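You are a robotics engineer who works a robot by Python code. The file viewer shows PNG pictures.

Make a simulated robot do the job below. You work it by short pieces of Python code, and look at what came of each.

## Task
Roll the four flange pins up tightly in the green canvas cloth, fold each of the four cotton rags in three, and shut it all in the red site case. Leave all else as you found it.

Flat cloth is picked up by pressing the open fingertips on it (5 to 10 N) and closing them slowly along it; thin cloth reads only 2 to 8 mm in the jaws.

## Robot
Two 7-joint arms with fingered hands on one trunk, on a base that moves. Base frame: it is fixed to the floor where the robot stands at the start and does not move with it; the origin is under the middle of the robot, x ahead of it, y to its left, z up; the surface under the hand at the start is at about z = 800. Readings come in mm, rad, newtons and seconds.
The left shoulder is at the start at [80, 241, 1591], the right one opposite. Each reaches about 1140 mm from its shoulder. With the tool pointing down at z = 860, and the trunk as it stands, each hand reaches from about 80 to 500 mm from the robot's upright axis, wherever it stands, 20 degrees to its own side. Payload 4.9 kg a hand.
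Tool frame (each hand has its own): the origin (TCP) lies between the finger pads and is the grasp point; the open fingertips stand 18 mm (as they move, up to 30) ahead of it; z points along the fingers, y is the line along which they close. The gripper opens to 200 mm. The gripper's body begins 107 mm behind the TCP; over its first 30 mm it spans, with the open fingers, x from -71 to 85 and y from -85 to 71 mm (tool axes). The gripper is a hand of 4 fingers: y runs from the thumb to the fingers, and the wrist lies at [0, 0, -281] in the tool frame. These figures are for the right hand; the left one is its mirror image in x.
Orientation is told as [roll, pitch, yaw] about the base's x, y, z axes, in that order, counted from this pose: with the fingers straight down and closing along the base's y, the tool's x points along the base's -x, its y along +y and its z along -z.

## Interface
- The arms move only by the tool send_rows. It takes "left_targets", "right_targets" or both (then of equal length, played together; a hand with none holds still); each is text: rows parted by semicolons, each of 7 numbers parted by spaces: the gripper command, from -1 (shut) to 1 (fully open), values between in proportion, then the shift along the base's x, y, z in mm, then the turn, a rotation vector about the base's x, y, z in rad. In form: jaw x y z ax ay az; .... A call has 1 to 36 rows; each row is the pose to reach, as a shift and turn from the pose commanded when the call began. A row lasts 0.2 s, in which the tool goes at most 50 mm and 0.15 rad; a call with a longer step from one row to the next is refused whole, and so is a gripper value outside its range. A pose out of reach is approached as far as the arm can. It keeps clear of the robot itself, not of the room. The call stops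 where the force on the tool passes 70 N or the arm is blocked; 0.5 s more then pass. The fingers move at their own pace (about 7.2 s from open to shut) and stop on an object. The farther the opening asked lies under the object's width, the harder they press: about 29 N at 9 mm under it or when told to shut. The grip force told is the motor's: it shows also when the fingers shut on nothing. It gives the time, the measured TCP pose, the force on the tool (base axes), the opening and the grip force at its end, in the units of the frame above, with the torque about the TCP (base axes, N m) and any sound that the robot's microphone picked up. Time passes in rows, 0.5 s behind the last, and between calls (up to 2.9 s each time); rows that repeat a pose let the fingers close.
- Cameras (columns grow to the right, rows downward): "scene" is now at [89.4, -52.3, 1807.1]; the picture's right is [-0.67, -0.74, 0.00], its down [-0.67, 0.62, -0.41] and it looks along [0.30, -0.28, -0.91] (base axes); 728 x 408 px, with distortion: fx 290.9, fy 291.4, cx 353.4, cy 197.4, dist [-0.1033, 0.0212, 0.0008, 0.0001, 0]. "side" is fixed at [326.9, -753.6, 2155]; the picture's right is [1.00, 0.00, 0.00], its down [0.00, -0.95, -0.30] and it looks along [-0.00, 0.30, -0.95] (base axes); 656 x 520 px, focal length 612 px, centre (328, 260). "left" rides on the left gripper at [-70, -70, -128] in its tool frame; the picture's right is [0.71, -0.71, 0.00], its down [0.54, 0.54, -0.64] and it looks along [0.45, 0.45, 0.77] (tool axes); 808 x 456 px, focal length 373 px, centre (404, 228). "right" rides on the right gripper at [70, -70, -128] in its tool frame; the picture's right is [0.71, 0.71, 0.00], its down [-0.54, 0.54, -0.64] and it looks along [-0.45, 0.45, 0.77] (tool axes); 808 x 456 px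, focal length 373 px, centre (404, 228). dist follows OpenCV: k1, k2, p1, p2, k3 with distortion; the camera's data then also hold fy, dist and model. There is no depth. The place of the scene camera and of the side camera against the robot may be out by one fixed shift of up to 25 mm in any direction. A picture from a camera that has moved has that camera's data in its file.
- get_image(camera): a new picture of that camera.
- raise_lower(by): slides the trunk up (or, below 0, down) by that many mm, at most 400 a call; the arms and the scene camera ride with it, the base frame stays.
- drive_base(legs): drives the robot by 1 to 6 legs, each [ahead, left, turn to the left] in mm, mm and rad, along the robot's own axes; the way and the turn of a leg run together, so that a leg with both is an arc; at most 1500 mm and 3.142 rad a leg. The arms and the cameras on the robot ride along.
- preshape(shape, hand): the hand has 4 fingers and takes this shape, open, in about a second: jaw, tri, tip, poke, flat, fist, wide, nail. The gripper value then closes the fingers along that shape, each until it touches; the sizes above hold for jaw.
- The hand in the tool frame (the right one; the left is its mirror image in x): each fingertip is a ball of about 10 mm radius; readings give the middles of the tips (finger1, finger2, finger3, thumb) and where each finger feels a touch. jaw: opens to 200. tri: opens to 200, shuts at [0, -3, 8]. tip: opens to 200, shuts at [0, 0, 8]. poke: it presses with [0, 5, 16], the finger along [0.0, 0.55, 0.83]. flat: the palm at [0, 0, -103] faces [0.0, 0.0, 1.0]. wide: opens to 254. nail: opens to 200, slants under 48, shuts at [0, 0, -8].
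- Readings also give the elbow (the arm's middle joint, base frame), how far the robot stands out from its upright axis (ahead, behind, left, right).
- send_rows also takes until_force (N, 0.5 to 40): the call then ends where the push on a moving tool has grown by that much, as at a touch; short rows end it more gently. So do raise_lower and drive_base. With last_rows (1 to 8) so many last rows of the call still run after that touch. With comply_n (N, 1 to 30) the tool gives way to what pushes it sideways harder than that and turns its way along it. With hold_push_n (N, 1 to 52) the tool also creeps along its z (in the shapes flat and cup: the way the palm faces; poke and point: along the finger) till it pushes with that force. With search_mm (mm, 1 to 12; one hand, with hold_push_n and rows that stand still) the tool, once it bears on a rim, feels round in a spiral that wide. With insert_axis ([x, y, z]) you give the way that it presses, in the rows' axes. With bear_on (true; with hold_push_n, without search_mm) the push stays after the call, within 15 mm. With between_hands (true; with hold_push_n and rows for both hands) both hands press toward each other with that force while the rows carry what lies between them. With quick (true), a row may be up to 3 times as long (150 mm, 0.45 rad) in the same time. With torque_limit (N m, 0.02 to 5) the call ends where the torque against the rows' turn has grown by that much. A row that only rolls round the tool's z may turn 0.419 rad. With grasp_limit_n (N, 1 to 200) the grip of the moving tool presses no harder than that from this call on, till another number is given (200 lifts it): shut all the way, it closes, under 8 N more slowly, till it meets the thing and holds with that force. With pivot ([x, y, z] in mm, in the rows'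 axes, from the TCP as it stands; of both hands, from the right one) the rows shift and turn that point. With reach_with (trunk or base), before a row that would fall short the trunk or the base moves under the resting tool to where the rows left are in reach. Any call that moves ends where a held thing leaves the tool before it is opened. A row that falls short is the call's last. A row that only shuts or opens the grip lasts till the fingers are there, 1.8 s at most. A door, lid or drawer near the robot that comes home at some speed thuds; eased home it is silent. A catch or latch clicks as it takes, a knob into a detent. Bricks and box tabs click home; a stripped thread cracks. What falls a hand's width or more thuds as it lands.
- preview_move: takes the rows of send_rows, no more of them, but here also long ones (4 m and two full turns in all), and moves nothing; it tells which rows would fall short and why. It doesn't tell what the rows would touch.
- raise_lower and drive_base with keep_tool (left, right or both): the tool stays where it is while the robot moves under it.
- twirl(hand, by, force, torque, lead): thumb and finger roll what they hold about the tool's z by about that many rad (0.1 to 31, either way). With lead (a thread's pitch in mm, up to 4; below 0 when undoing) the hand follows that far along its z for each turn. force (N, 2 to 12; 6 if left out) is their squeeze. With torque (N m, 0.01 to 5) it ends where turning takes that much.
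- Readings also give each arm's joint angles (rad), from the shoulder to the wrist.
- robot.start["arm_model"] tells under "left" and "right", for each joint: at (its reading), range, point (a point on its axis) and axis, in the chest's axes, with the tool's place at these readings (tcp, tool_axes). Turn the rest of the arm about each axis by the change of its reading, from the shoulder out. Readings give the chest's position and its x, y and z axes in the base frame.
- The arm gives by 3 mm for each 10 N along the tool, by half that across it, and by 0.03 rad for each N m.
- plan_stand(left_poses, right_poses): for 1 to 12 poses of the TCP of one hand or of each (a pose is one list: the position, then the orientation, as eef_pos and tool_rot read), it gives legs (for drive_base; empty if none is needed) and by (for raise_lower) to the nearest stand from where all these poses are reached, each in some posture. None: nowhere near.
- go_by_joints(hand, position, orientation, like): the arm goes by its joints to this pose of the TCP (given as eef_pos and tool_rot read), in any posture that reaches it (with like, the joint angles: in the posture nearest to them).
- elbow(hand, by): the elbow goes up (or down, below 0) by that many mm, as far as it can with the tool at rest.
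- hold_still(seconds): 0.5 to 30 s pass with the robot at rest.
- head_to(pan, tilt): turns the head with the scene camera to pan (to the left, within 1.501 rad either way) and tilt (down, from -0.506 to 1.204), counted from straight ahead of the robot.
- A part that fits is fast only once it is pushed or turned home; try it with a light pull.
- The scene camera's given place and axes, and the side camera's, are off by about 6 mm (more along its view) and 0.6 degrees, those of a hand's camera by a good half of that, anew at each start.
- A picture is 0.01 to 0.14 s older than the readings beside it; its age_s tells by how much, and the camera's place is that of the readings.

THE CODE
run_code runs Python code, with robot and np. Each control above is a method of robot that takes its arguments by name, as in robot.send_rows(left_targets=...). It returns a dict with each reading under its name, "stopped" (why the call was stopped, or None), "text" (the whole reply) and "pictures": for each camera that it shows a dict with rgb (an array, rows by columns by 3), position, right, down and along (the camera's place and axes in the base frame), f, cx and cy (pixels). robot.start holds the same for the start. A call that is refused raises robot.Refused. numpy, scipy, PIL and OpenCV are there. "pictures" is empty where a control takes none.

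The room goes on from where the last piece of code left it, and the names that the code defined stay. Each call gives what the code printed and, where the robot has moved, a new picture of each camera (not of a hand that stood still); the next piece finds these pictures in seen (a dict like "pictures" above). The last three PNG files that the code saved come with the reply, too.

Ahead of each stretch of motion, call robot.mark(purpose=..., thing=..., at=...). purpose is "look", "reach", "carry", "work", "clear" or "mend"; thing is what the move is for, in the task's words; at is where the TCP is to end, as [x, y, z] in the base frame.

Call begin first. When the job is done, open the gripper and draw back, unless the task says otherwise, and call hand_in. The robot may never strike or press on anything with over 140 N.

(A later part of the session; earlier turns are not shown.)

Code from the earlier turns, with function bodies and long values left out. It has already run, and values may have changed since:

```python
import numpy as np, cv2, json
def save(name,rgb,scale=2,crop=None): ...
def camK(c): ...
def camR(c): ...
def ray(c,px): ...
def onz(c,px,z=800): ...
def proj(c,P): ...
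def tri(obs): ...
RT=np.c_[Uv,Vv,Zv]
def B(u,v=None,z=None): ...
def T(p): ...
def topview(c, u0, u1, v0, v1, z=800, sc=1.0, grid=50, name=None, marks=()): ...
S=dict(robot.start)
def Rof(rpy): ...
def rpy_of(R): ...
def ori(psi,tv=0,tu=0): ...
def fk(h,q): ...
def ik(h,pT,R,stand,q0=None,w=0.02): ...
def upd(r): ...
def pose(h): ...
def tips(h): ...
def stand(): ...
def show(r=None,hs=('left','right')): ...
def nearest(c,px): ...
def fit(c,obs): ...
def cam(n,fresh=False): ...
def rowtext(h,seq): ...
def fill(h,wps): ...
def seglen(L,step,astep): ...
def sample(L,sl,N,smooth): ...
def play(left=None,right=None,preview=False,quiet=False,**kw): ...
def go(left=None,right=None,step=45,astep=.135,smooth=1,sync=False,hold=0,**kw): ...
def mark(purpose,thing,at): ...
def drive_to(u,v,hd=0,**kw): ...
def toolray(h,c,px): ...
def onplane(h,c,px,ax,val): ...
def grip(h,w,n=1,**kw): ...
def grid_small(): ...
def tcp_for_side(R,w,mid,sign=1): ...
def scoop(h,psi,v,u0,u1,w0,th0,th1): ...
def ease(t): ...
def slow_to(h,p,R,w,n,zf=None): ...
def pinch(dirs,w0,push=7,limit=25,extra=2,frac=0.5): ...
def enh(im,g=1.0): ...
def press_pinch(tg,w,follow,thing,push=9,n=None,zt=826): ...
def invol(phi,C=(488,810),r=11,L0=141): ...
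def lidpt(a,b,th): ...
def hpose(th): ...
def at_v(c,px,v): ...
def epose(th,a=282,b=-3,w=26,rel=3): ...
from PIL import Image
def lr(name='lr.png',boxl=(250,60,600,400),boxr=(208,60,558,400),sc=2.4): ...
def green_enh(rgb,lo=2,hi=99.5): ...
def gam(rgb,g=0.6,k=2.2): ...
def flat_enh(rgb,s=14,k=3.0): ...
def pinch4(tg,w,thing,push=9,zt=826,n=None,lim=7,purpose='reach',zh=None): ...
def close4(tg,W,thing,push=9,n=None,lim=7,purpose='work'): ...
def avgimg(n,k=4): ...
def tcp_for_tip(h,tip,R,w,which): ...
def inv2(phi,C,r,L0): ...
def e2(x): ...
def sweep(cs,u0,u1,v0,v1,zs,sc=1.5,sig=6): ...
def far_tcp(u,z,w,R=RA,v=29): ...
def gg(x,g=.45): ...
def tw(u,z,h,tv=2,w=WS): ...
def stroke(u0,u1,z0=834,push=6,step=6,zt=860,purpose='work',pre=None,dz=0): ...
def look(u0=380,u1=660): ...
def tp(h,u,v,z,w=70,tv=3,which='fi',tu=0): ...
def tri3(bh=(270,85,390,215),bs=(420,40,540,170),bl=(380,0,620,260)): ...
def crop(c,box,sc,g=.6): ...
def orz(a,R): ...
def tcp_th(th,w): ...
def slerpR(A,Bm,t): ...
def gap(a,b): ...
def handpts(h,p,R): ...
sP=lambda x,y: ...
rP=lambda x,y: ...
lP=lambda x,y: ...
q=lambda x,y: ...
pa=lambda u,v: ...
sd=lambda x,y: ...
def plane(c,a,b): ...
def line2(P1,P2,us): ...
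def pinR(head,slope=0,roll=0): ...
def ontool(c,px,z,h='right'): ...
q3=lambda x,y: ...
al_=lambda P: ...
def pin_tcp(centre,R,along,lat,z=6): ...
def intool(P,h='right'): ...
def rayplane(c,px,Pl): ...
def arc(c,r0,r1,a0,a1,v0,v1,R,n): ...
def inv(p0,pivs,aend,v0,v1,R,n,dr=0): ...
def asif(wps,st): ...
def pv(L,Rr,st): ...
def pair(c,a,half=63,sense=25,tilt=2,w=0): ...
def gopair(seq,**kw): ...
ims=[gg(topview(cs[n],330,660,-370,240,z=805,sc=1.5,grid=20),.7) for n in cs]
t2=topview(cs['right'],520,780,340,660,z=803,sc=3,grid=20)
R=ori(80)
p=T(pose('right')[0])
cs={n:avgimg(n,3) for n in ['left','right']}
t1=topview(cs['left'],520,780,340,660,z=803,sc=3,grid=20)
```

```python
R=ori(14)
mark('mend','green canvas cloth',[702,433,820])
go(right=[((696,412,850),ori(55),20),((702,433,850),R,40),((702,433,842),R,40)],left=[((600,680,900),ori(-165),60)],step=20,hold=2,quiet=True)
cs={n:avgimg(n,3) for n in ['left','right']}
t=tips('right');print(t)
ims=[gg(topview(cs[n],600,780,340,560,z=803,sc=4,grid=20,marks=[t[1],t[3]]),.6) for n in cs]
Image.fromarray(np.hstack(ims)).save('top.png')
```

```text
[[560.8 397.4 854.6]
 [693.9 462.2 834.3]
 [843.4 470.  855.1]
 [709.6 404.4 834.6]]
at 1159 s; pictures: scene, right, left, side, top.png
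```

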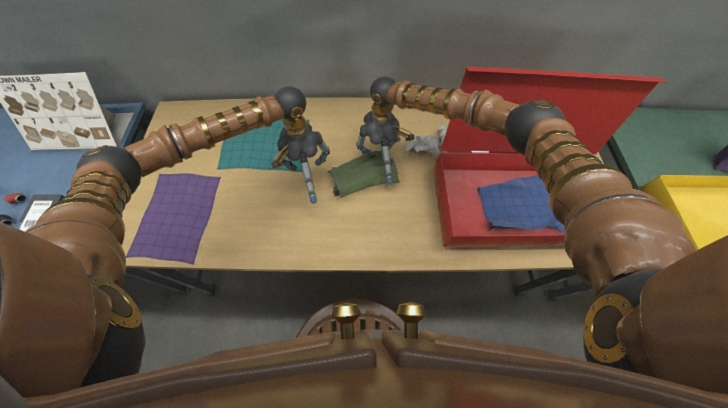

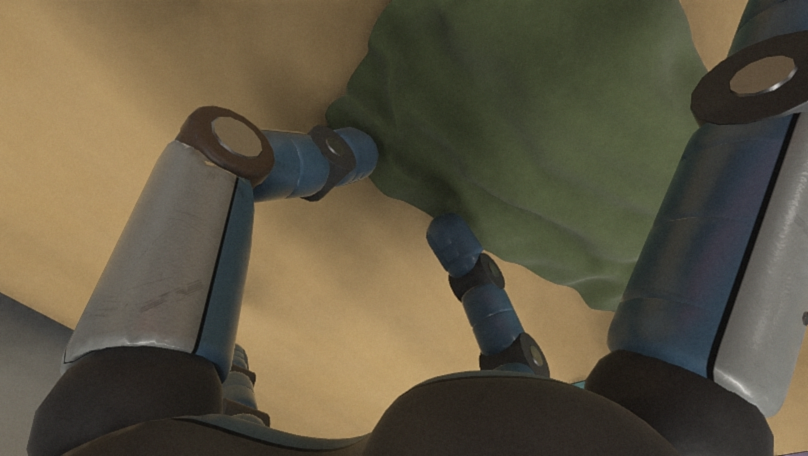

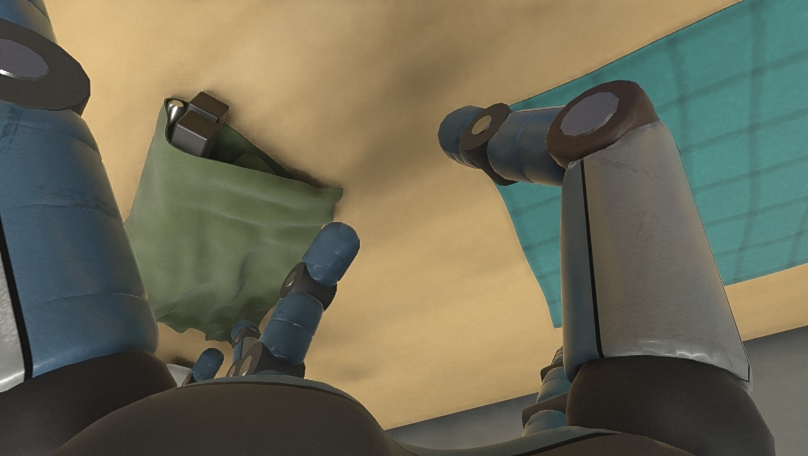

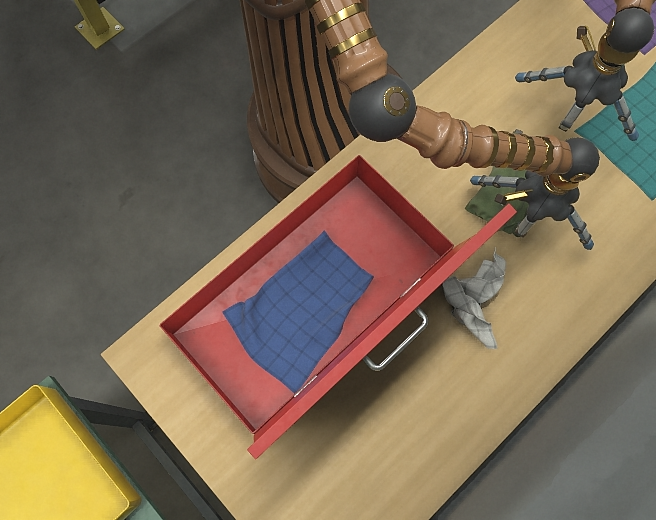

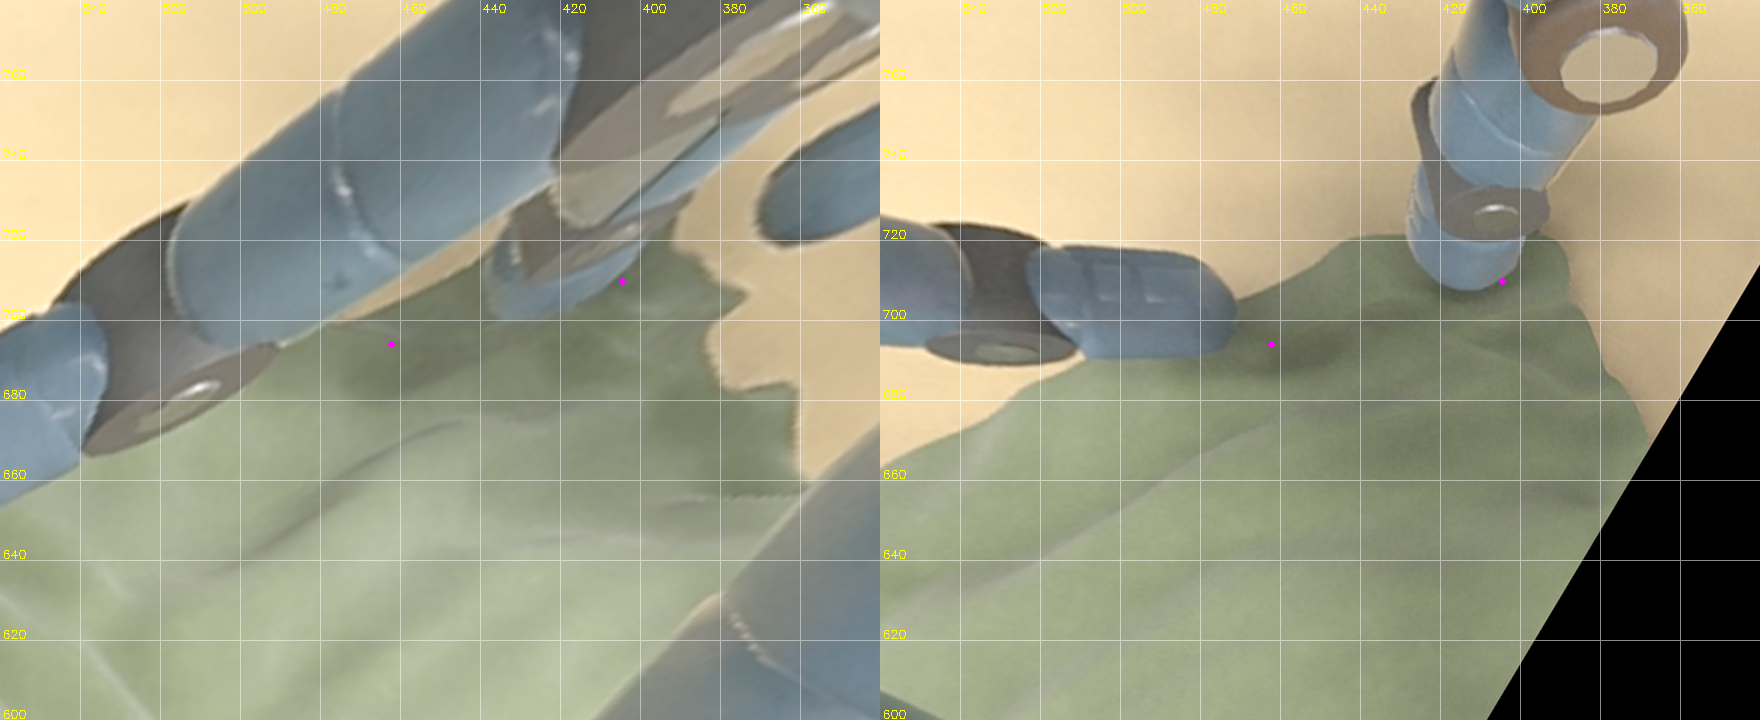

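```python
r=press_pinch({'right':((700,433),R,(0,0))},40,0,'green canvas cloth',push=10)
p=T(pose('right')[0])
go(right=[(p+[-8,0,35],R,0)],step=10,grasp_limit_n=22,hold=1)
print(S['right_fingertips'])
```

```text
{'right': (np.float64(818.8), np.float64(11.5))}
  > left_mean force: [-0.59, 2.07, 0.77]
  > right_mean force: [1.11, 0.48, 10.01]
  > right joints allow a turn about the tool's z of: [4.189, -2.094]
right T [700.3 433.5 820.3] psi,tv,tu [14.1 -0.4  0.1] F [0.6 1.1 9.9] w 0.0 g 7.1 q [0.36, 1.09, -1.8, 1.1, 1.21, -1.16, -0.94]
t 1165.7 stand [ -43.4  505.8    0.4 1490. ]
right [[118.5, 0.2, 6.2], [0.2, 10.7, 9.2], [-115.9, 0.0, 6.1], [1.0, -7.8, 8.6]]
  > right joints allow a turn about the tool's z of: [4.189, -2.094]
right T [691.4 433.3 851.1] psi,tv,tu [14.2  0.1 -0. ] F [-0.3  1.4 -1.4] w 0.0 g 22.2 q [0.4, 1.12, -1.79, 1.21, 1.21, -1.22, -0.89]
t 1167.2 stand [ -43.4  505.8    0.4 1489.9]
[[115.9, -0.2, 6.5], [0.2, 10.7, 9.2], [-115.9, 0.0, 6.1], [1.0, -7.8, 8.6]]
at 1167 s; pictures: scene, right, side
```

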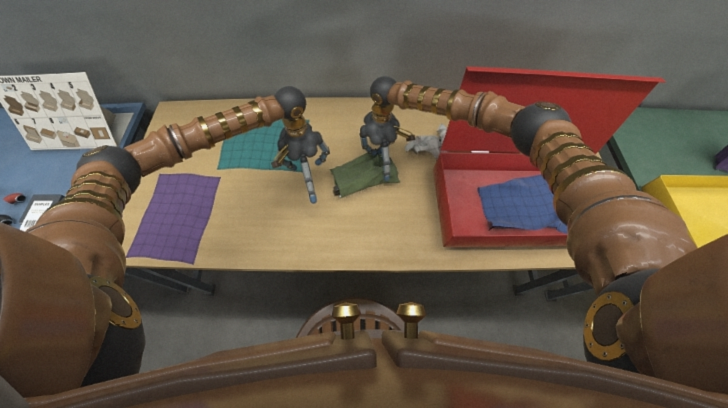

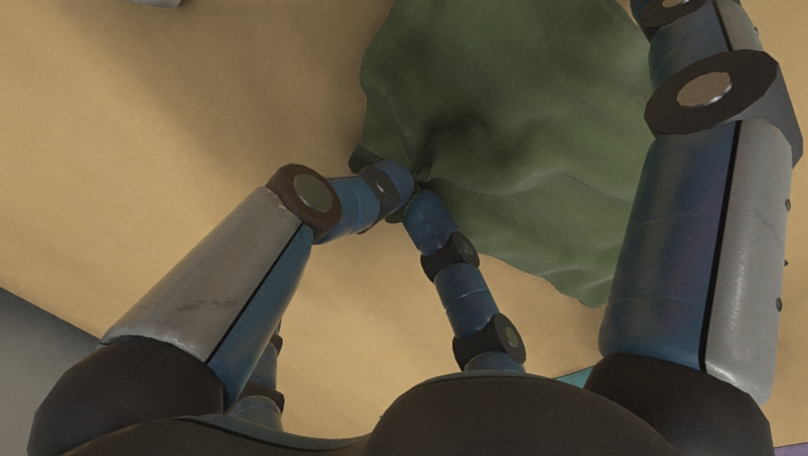

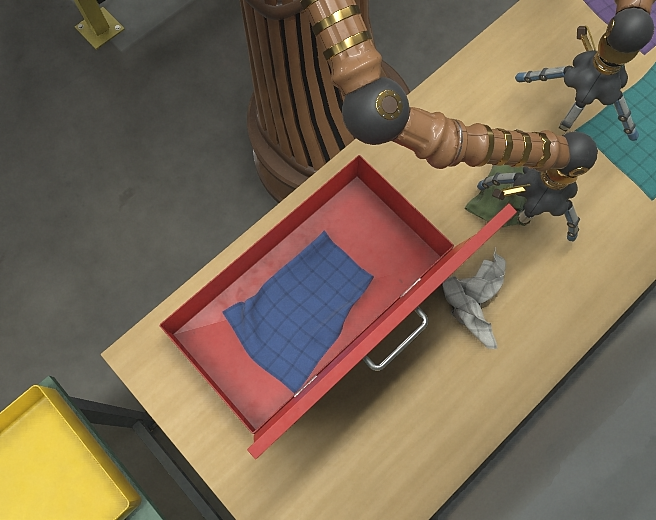

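```python
mark('mend','green canvas cloth',[440,420,1040])
go(right=[((660,433,905),R,0),((590,428,950),R,0),((500,415,935),R,0),((440,405,920),R,0),((420,405,950),R,0),((440,420,1030),R,0)],step=20,hold=1)
print(S['right_fingertips'])
```

```text
> right joints allow a turn about the tool's z of: [3.491, -2.967]
right T [ 440.7  420.1 1029.4] psi,tv,tu [13.7  0.2 -0.1] F [ 1.9  1.3 -3.6] w 0.0 g 22.6 q [0.75, 1.26, -1.86, 2.22, 1.15, -1.54, -0.28]
t 1172.4 stand [ -43.4  505.8    0.4 1489.7]
[[115.9, -0.2, 6.5], [0.2, 10.7, 9.2], [-115.9, 0.0, 6.1], [-0.6, -6.9, 8.9]]
at 1173 s; pictures: scene, right, side
```

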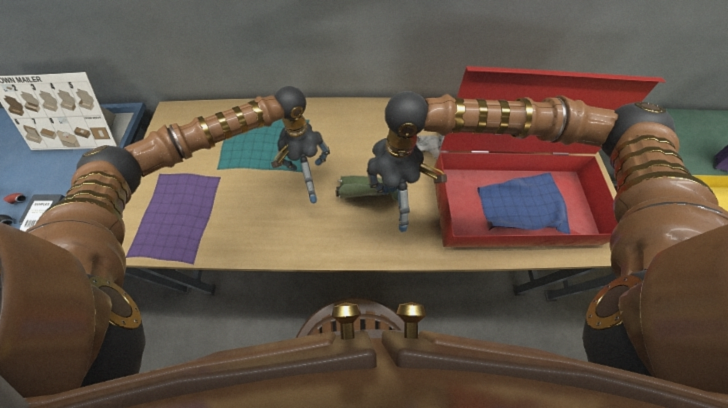

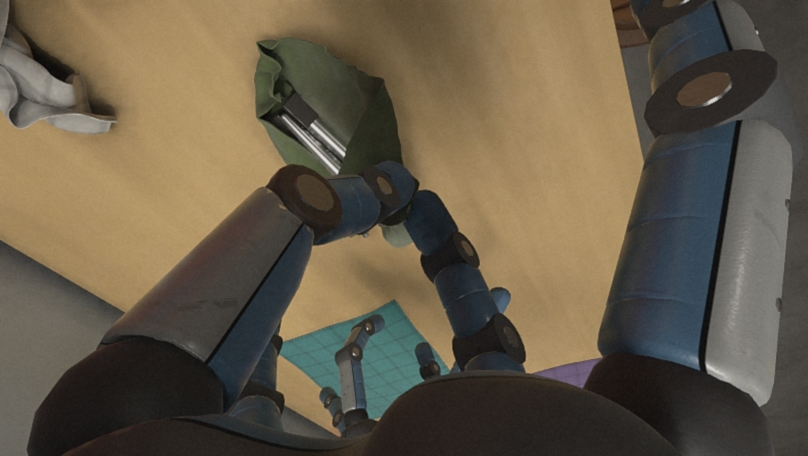

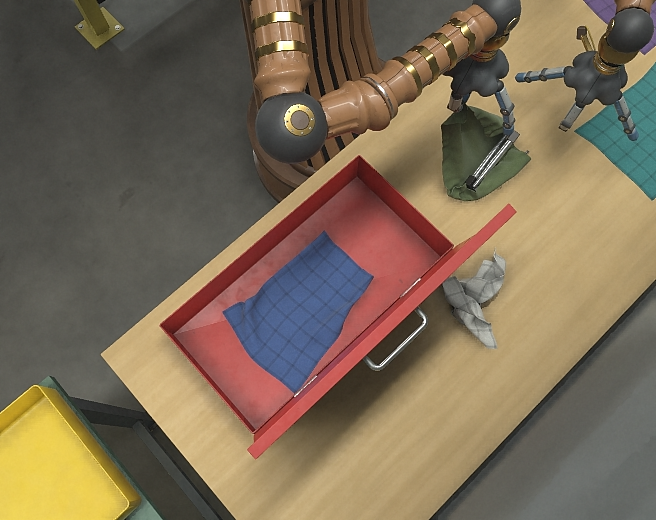

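```python
mark('mend','green canvas cloth',[480,440,1200])
go(right=[((470,425,1080),R,0),((490,432,1130),R,0),((490,440,1200),R,0)],step=12,hold=1)
print(S['right_fingertips'])
```

```text
> right joints allow a turn about the tool's z of: [3.316, -2.618]
right T [ 489.7  439.9 1200.4] psi,tv,tu [14.2 -0.2 -0.1] F [-0.6  0.2 -1.9] w 0.0 g 21.9 q [0.65, 1.45, -1.51, 2.17, 1.49, -1.69, -0.3]
t 1177.6 stand [ -43.4  505.8    0.4 1490.4]
[[115.9, -0.2, 6.5], [0.2, 10.7, 9.2], [-115.9, 0.0, 6.1], [-0.6, -6.9, 8.9]]
at 1178 s; pictures: scene, right, side
```

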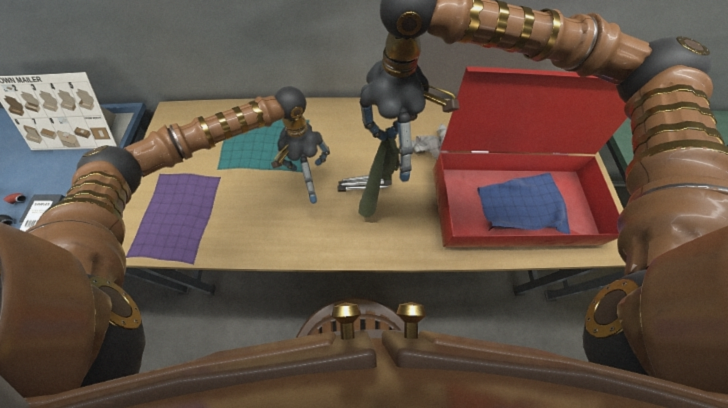

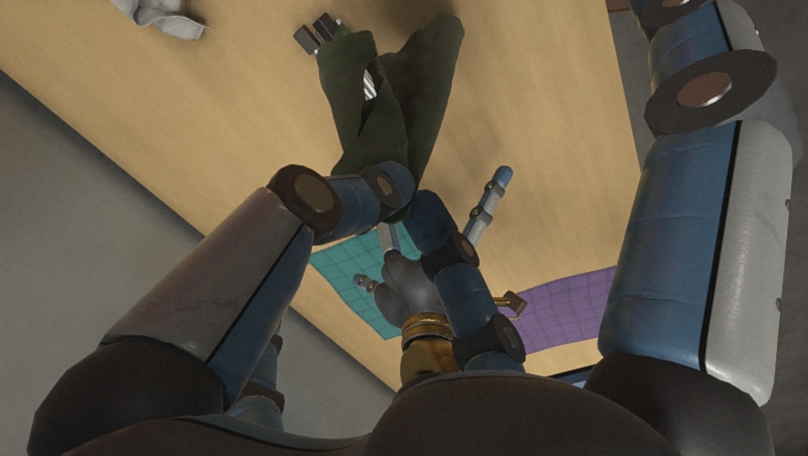

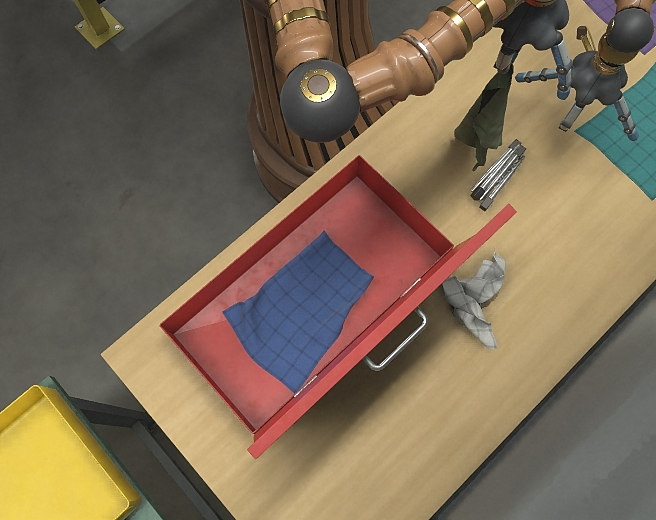

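```python
cs={n:cam(n,True) for n in ['scene','side','right']}
a=crop(cs['scene'],(330,110,420,240),7,.5);b=crop(cs['side'],(440,50,530,180),7,.5);c=crop(cs['right'],(300,0,480,230),910/230,.45)
Image.fromarray(np.hstack([a,b,c[:910]])[:,:1920]).save('top.png')
```

```text
at 1182 s; pictures: top.png
```

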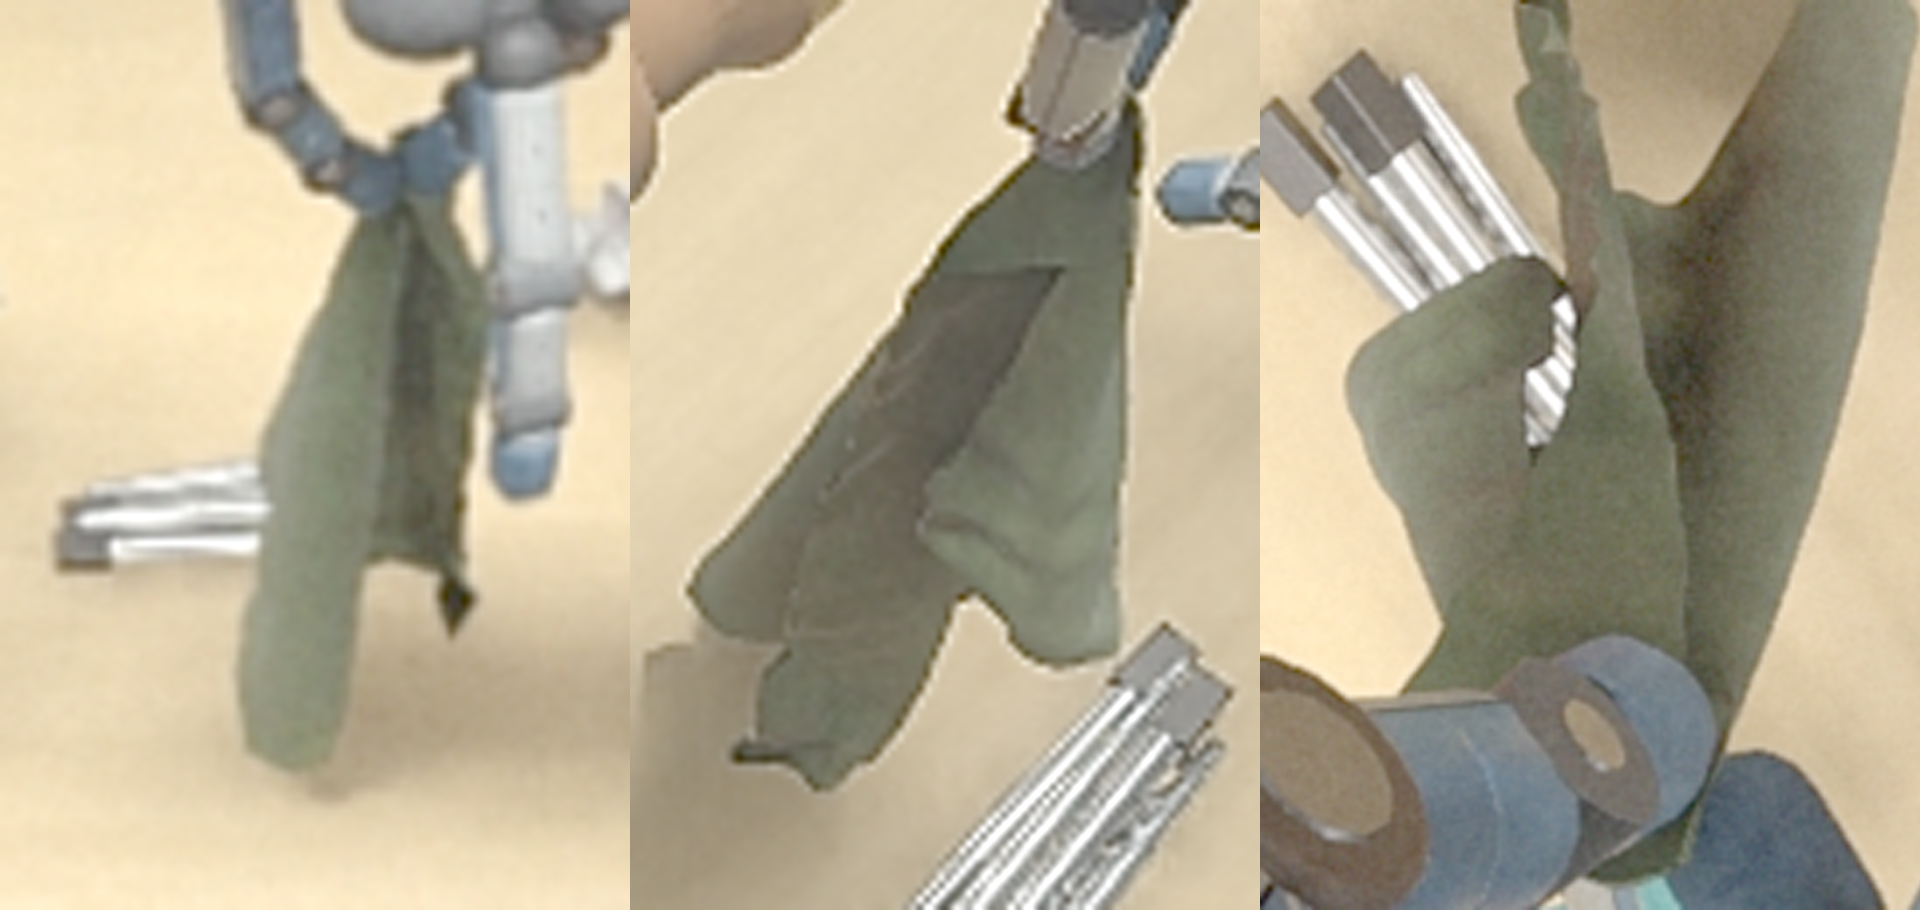

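```python
def sp(x,y): return (440+(x-630)/7,50+y/7)
def sc_(x,y): return (330+x/7,110+y/7)
def rp(x,y): return (300+(x-1260)*230/910,y*230/910)
for nm,o in [('spike',[(cs['side'],sp(735,750)),(cs['scene'],sc_(470,598))]),('spike2',[(cs['side'],sp(822,790)),(cs['scene'],sc_(453,635))]),('near lobe',[(cs['side'],sp(690,595)),(cs['scene'],sc_(300,770))]),('far lobe',[(cs['side'],sp(1115,655)),(cs['right'],rp(1350,370))]),('far corner',[(cs['side'],sp(925,520)),(cs['right'],rp(1565,295))]),('A',[(cs['side'],sp(1060,270)),(cs['right'],rp(1400,695))])]:
    p,e=tri(o);print(nm,T(p),e)
```

```text
spike [491.3 382.5 891.5] [6.7, 6.7]
spike2 [503.1 397.  857.3] [23.7, 23.7]
near lobe [428.9 453.2 826.4] [1.0, 1.0]
far lobe [570.7 429.9 999.6] [9.8, 9.8]
far corner [ 509.1  427.9 1010.5] [3.1, 3.1]
A [ 517.7  418.  1168.4] [5.3, 5.3]
at 1182 s; pictures: none, as the robot has not moved
```

```python
def Rax(z,x):
    "base-frame tool matrix from table-frame z and x axes"
    z=np.array(z,float);z/=np.linalg.norm(z);x=np.array(x,float);x-=z*(x@z);x/=np.linalg.norm(x)
    return RT@np.c_[x,np.cross(z,x),z]
mark('reach','green canvas cloth',[430,690,1050])
upd(robot.raise_lower(by=110))
RH=Rax([.707,-.707,-.2],[0,0,-1])
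L=[((520,740,1040),slerpR(pose('left')[1],RH,.45),64),((425,695,1065),RH,64)]
Rr=[((520,470,1310),ori(-53),0),((560,560,1310),ori(-121),0)]
go(left=L,right=Rr,sync=True,preview=True)
```

```text
every row is in reach
left fingertips at the last pose, as now bent (base frame): [[797.0, 149.0, 1210.0], [837.0, 157.0, 1064.0], [799.0, 207.0, 926.0], [757.0, 160.0, 1064.0]]
right fingertips at the last pose, as now bent (base frame): [[904.0, 0.0, 1304.0], [793.0, -35.0, 1301.0], [677.0, -49.0, 1304.0], [789.0, -18.0, 1301.0]]
at 1185 s; pictures: scene, right, left, side
```

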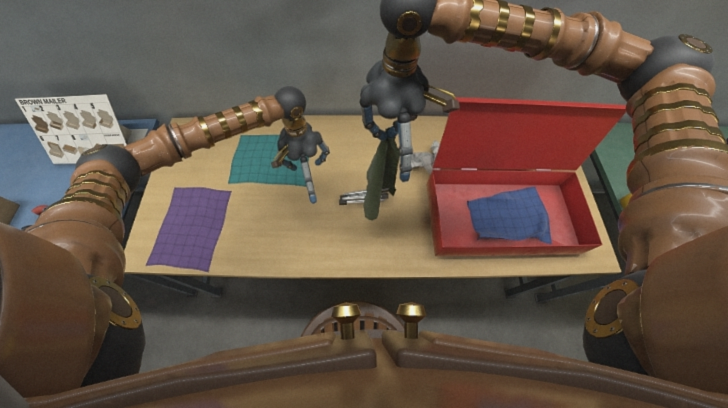

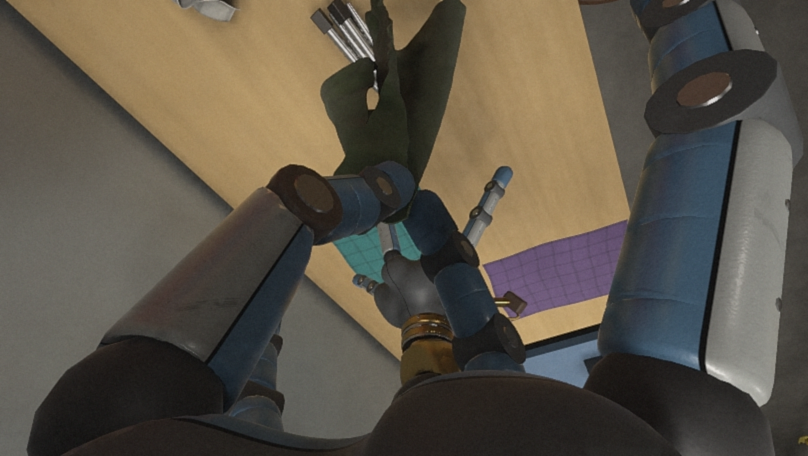

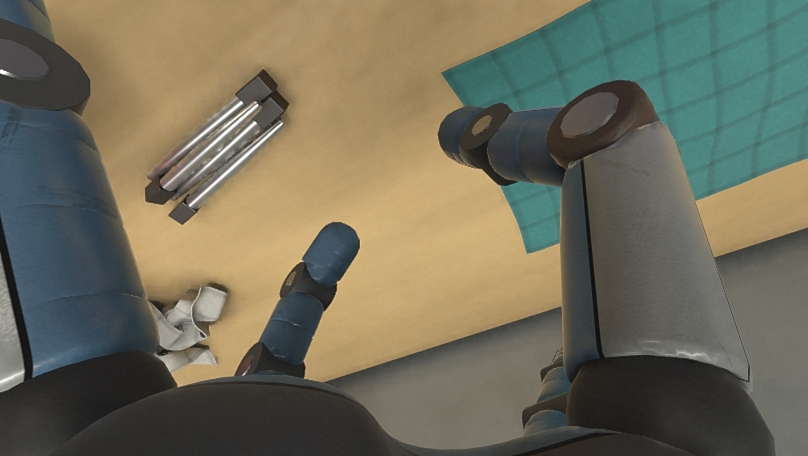

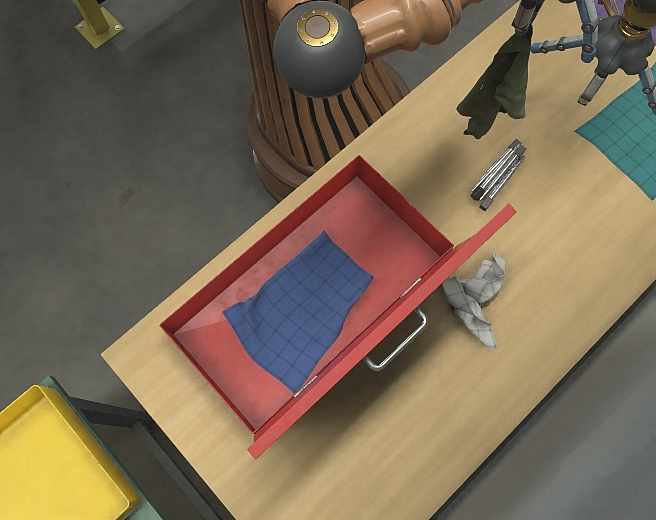

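```python
go(left=L,right=Rr,sync=True,smooth=2,step=35,astep=.13,hold=4)
upd(robot.hold_still(seconds=1.0))
cs={n:cam(n,True) for n in ['scene','side','left','right']}
Image.fromarray(np.hstack([crop(cs['left'],(250,0,650,456),2,.55),crop(cs['scene'],(260,100,410,252),6,.55)])).save('top.png')
```

```text
> left_mean force: [-3.16, 0.51, 1.02]
  > right_mean force: [0.24, 0.16, -1.25]
  > left joints allow a turn about the tool's z of: [0.698, -3.142]
  > right joints allow a turn about the tool's z of: [1.047, -4.887]
left T [ 424.4  694.4 1065.9] psi,tv,tu [-78.9 -43.7 -74.2] F [-2.5 -1.9  1.1] w 62.8 g 0.0 q [1.3, -0.54, -0.34, 2.0, 1.18, -1.76, -0.13]
right T [ 559.3  559.9 1310.4] psi,tv,tu [-121.2    0.    -0. ] F [ 0.  -0.3 -2.3] w 0.0 g 22.2 q [0.34, 1.39, -1.43, 1.83, 1.43, -1.75, 2.01]
t 1195.7 stand [ -43.4  505.8    0.4 1600.2]
at 1199 s; pictures: scene, right, left, side, top.png
```

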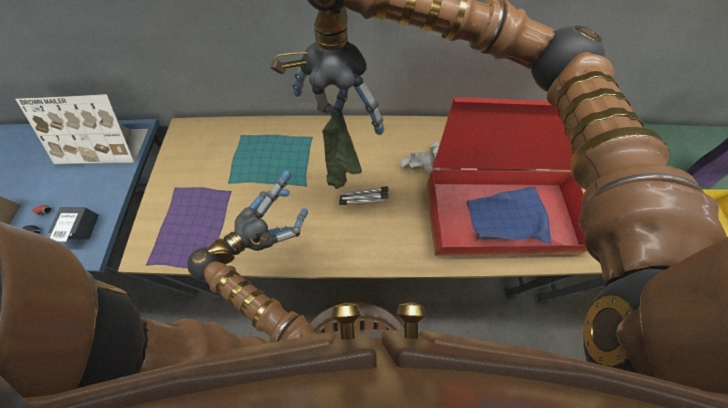

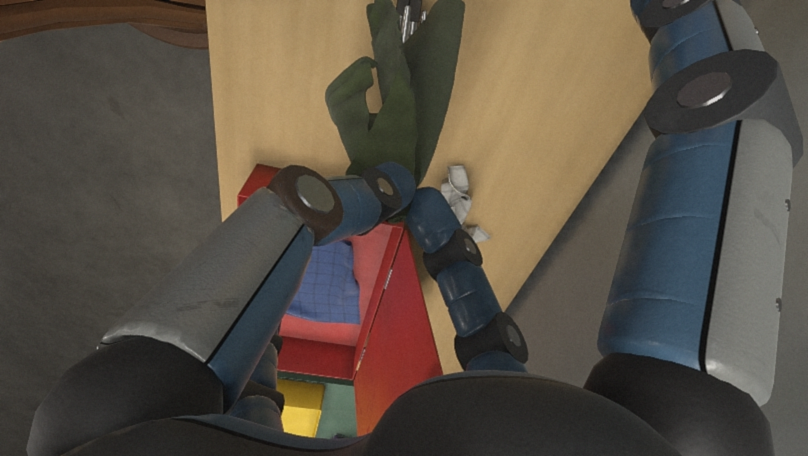

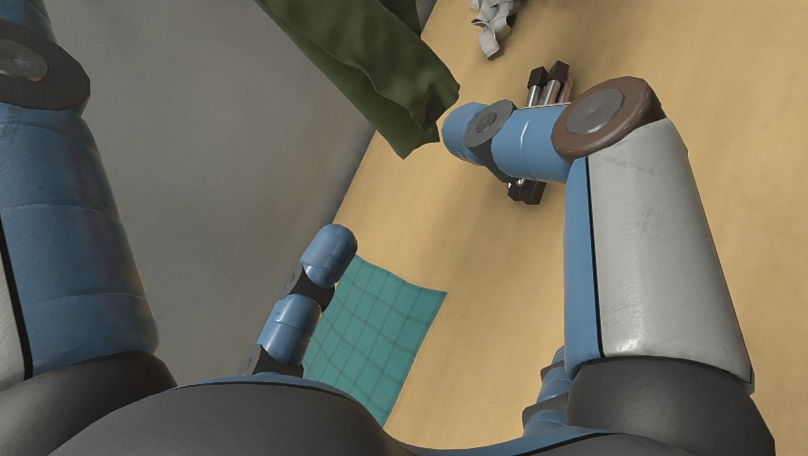

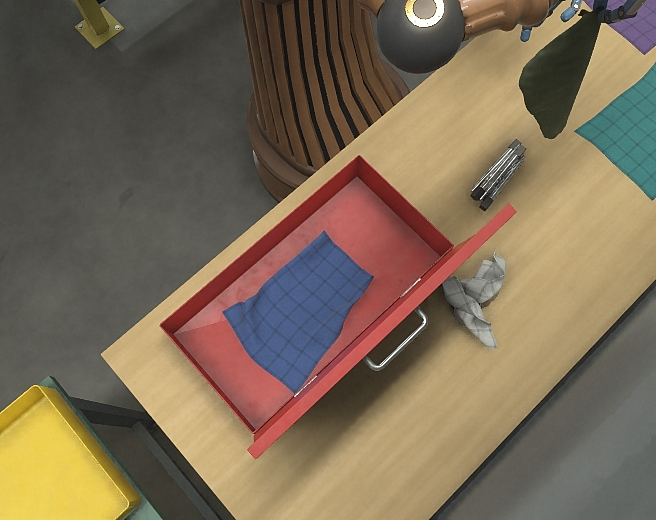

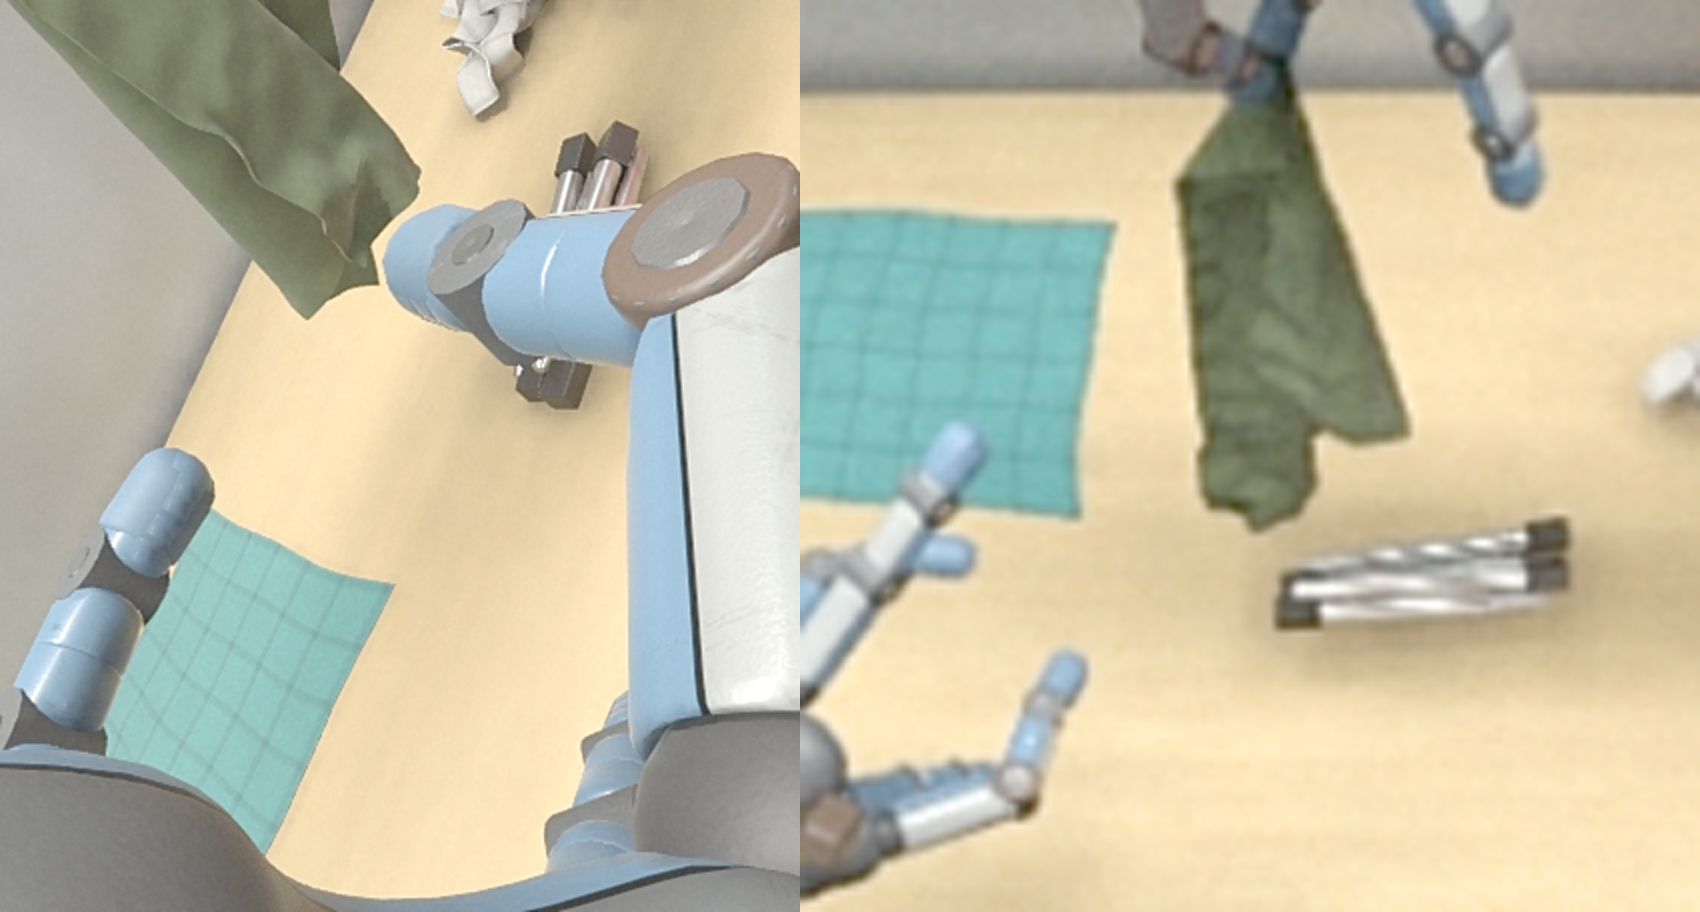

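```python
cs={n:cam(n,True) for n in ['scene','side','left','right']}
Image.fromarray(np.hstack([crop(cs['left'],(320,20,480,170),6,.5),crop(cs['scene'],(315,140,375,200),15,.5)])).save('top.png')
Image.fromarray(crop(cs['right'],(300,0,480,200),4.5,.45)).save('hands.png')
print(T(S['left_elbow']))
```

```text
[  -2.6  552.5 1197. ]
at 1203 s; pictures: top.png, hands.png
```

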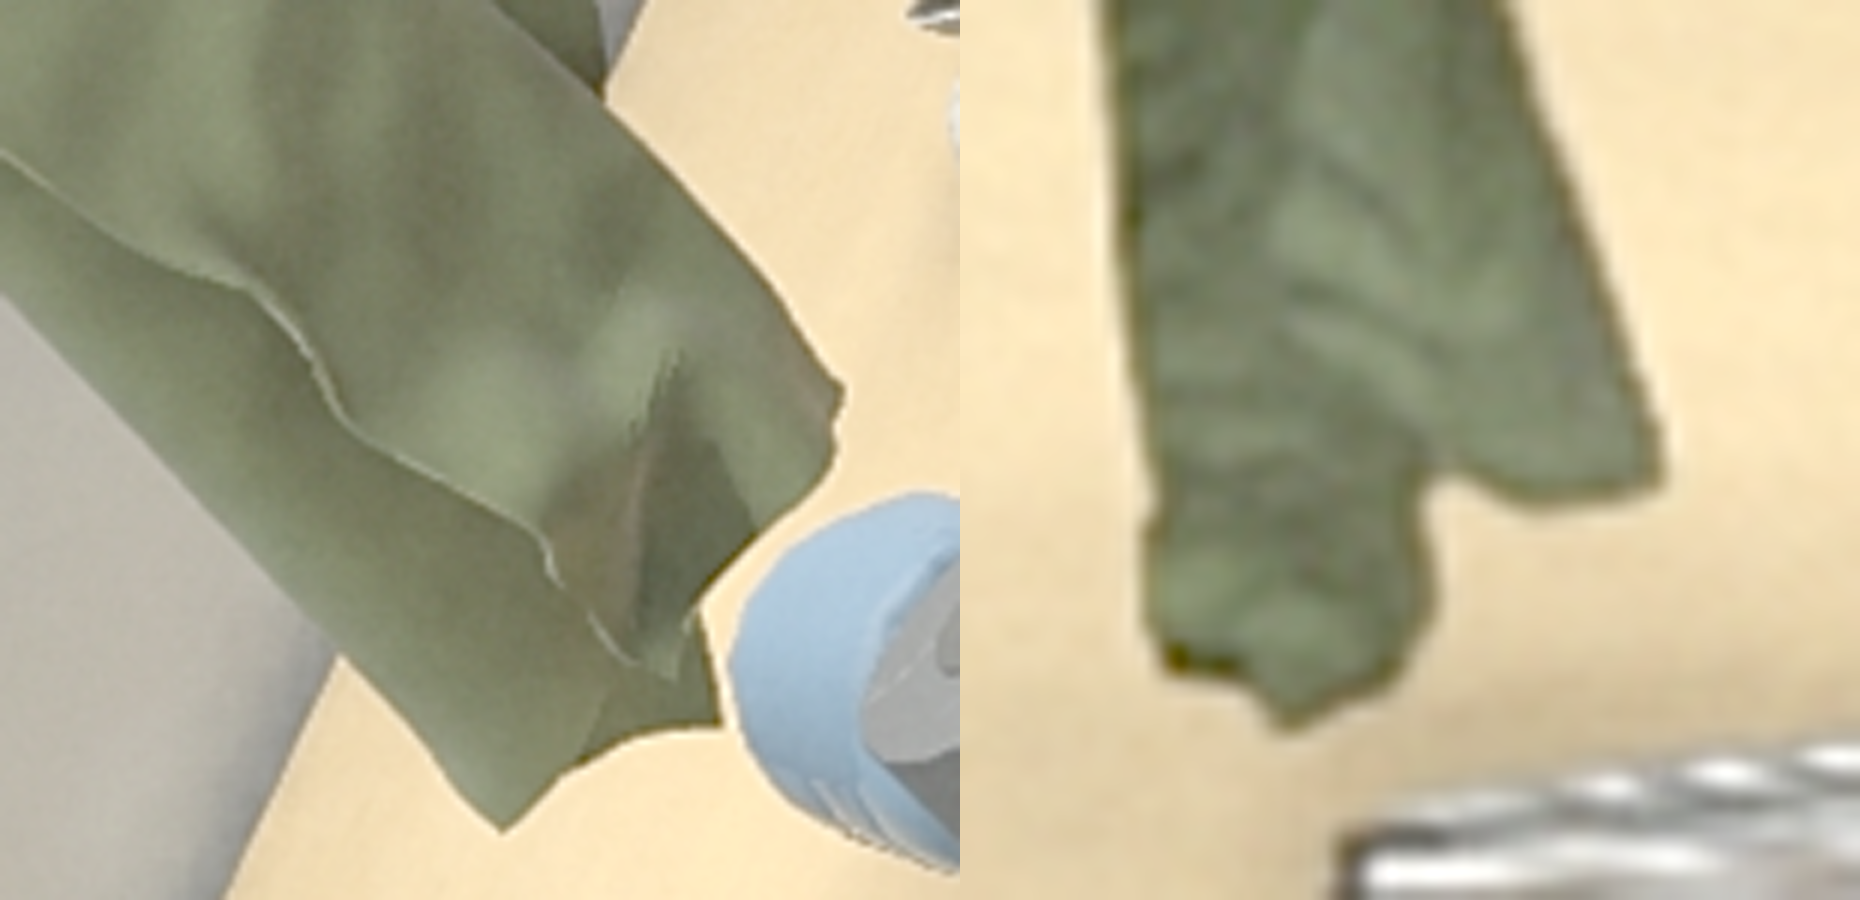

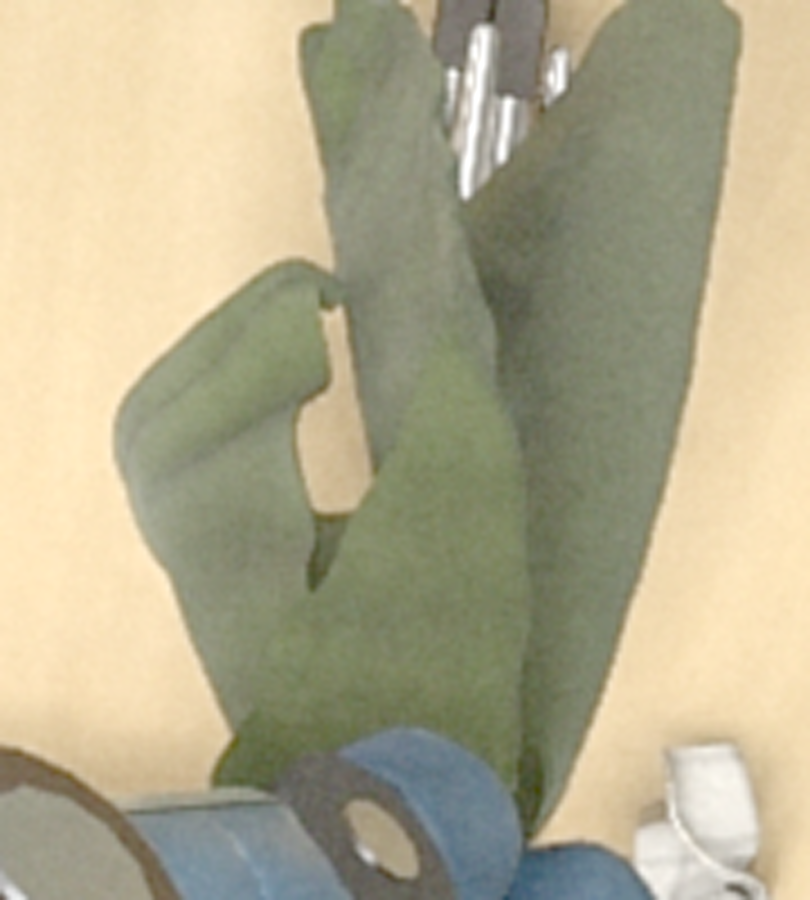

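```python
lp=lambda x,y:(320+x/6,20+y/6); sp=lambda x,y:(315+(x-960)/15,140+y/15); rp=lambda x,y:(300+x/4.5,y/4.5)
def cross_curve(cA,pxA,cB,poly):
    "point on ray A that projects nearest to a polyline in B"
    o=np.array(cA['position']);v=ray(cA,pxA);ts=np.arange(100,600,.5);P=o+ts[:,None]*v;q=proj(cB,P)
    pl=np.array(poly,float);pts=np.vstack([np.linspace(pl[i],pl[i+1],40) for i in range(len(pl)-1)])
    d=np.linalg.norm(q[:,None]-pts[None],axis=2).min(1);i=d.argmin();return T(P[i]),d[i].round(1)
edge=[sp(1105,0),sp(1125,250),sp(1155,490),sp(1145,540),sp(1150,630),sp(1170,670)]
for px in [(0,150),(240,285),(345,420),(545,545),(630,660)]: print('edge',px,cross_curve(cs['left'],lp(*px),cs['scene'],edge))
for nm,a,b in [('B',(665,675),(1285,735)),('B?',(665,675),(1170,670)),('fold',(845,385),(1430,600)),('fold2',(830,460),(1395,680))]:
    p,e=tri([(cs['left'],lp(*a)),(cs['scene'],sp(*b))]);print(nm,T(p),e)
for nm,a,b in [('lobe',(500,830),(730,10)),('lobe2',(720,725),(610,20)),('fold',(845,385),(305,30))]:
    p,e=tri([(cs['left'],lp(*a)),(cs['right'],rp(*b))]);print(nm,T(p),e)
print(tips('left'))
```

```text
edge (0, 150) (array([ 543.6,  596.4, 1098.7]), np.float64(0.1))
edge (240, 285) (array([ 532.8,  595.4, 1071.2]), np.float64(0.1))
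edge (345, 420) (array([ 538.9,  596.6, 1049.4]), np.float64(0.1))
edge (545, 545) (array([ 525.2,  599.1, 1024.1]), np.float64(0.0))
edge (630, 660) (array([ 531.4,  600.3, 1001. ]), np.float64(0.0))
B [530.5 583.2 982.4] [15.9, 15.9]
B? [528.  598.3 995.3] [2.3, 2.3]
fold [548.9 538.4 978.7] [4.9, 4.9]
fold2 [536.5 550.1 977.5] [2.8, 2.8]
lobe [616.9 597.7 954.1] [0.4, 0.4]
lobe2 [586.2 579.8 943.9] [8.5, 8.5]
fold [ 512.5  570.2 1002.2] [8.0, 8.0]
[[ 436.3  682.2 1210.4]
 [ 460.3  718.3 1065.1]
 [ 396.7  723.2  926. ]
 [ 401.1  659.4 1064. ]]
at 1203 s; pictures: none, as the robot has not moved
```

```python
RG=Rax([.25,-.97,.03],[0,0,-1])
mark('reach','green canvas cloth',[538,582,1045])
L=[((505,690,1050),RG,44),((524,635,1045),RG,42)]
go(left=L,preview=True)
go(left=L,step=25,hold=2)
cs={n:cam(n,True) for n in ['scene','left']}
Image.fromarray(np.hstack([crop(cs['left'],(200,0,600,456),2,.55),crop(cs['scene'],(260,100,410,252),6,.55)])).save('top.png')
print(tips('left'))
```

```text
every row is in reach
left fingertips at the last pose, as now bent (base frame): [[831.0, 67.0, 1189.0], [854.0, 24.0, 1045.0], [827.0, 60.0, 899.0], [783.0, 68.0, 1045.0]]
  > left_mean force: [-4.03, 0.12, 1.93]
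  > right_mean force: [0.86, 0.32, -0.77]
  > left joints allow a turn about the tool's z of: [2.793, -3.142]
left T [ 524.8  635.7 1044.5] psi,tv,tu [-90.4 -14.6 -91.8] F [-2.9 -2.9  2.1] w 40.9 g 0.0 q [1.09, 0.01, -0.74, 1.38, 1.59, -1.68, -0.18]
t 1206.6 stand [ -43.4  505.8    0.4 1600.3]
[[ 521.2  650.4 1188.3]
 [ 556.1  636.2 1044.6]
 [ 522.5  642.6  899.4]
 [ 498.2  621.  1044.9]]
at 1208 s; pictures: scene, left, side, top.png
```

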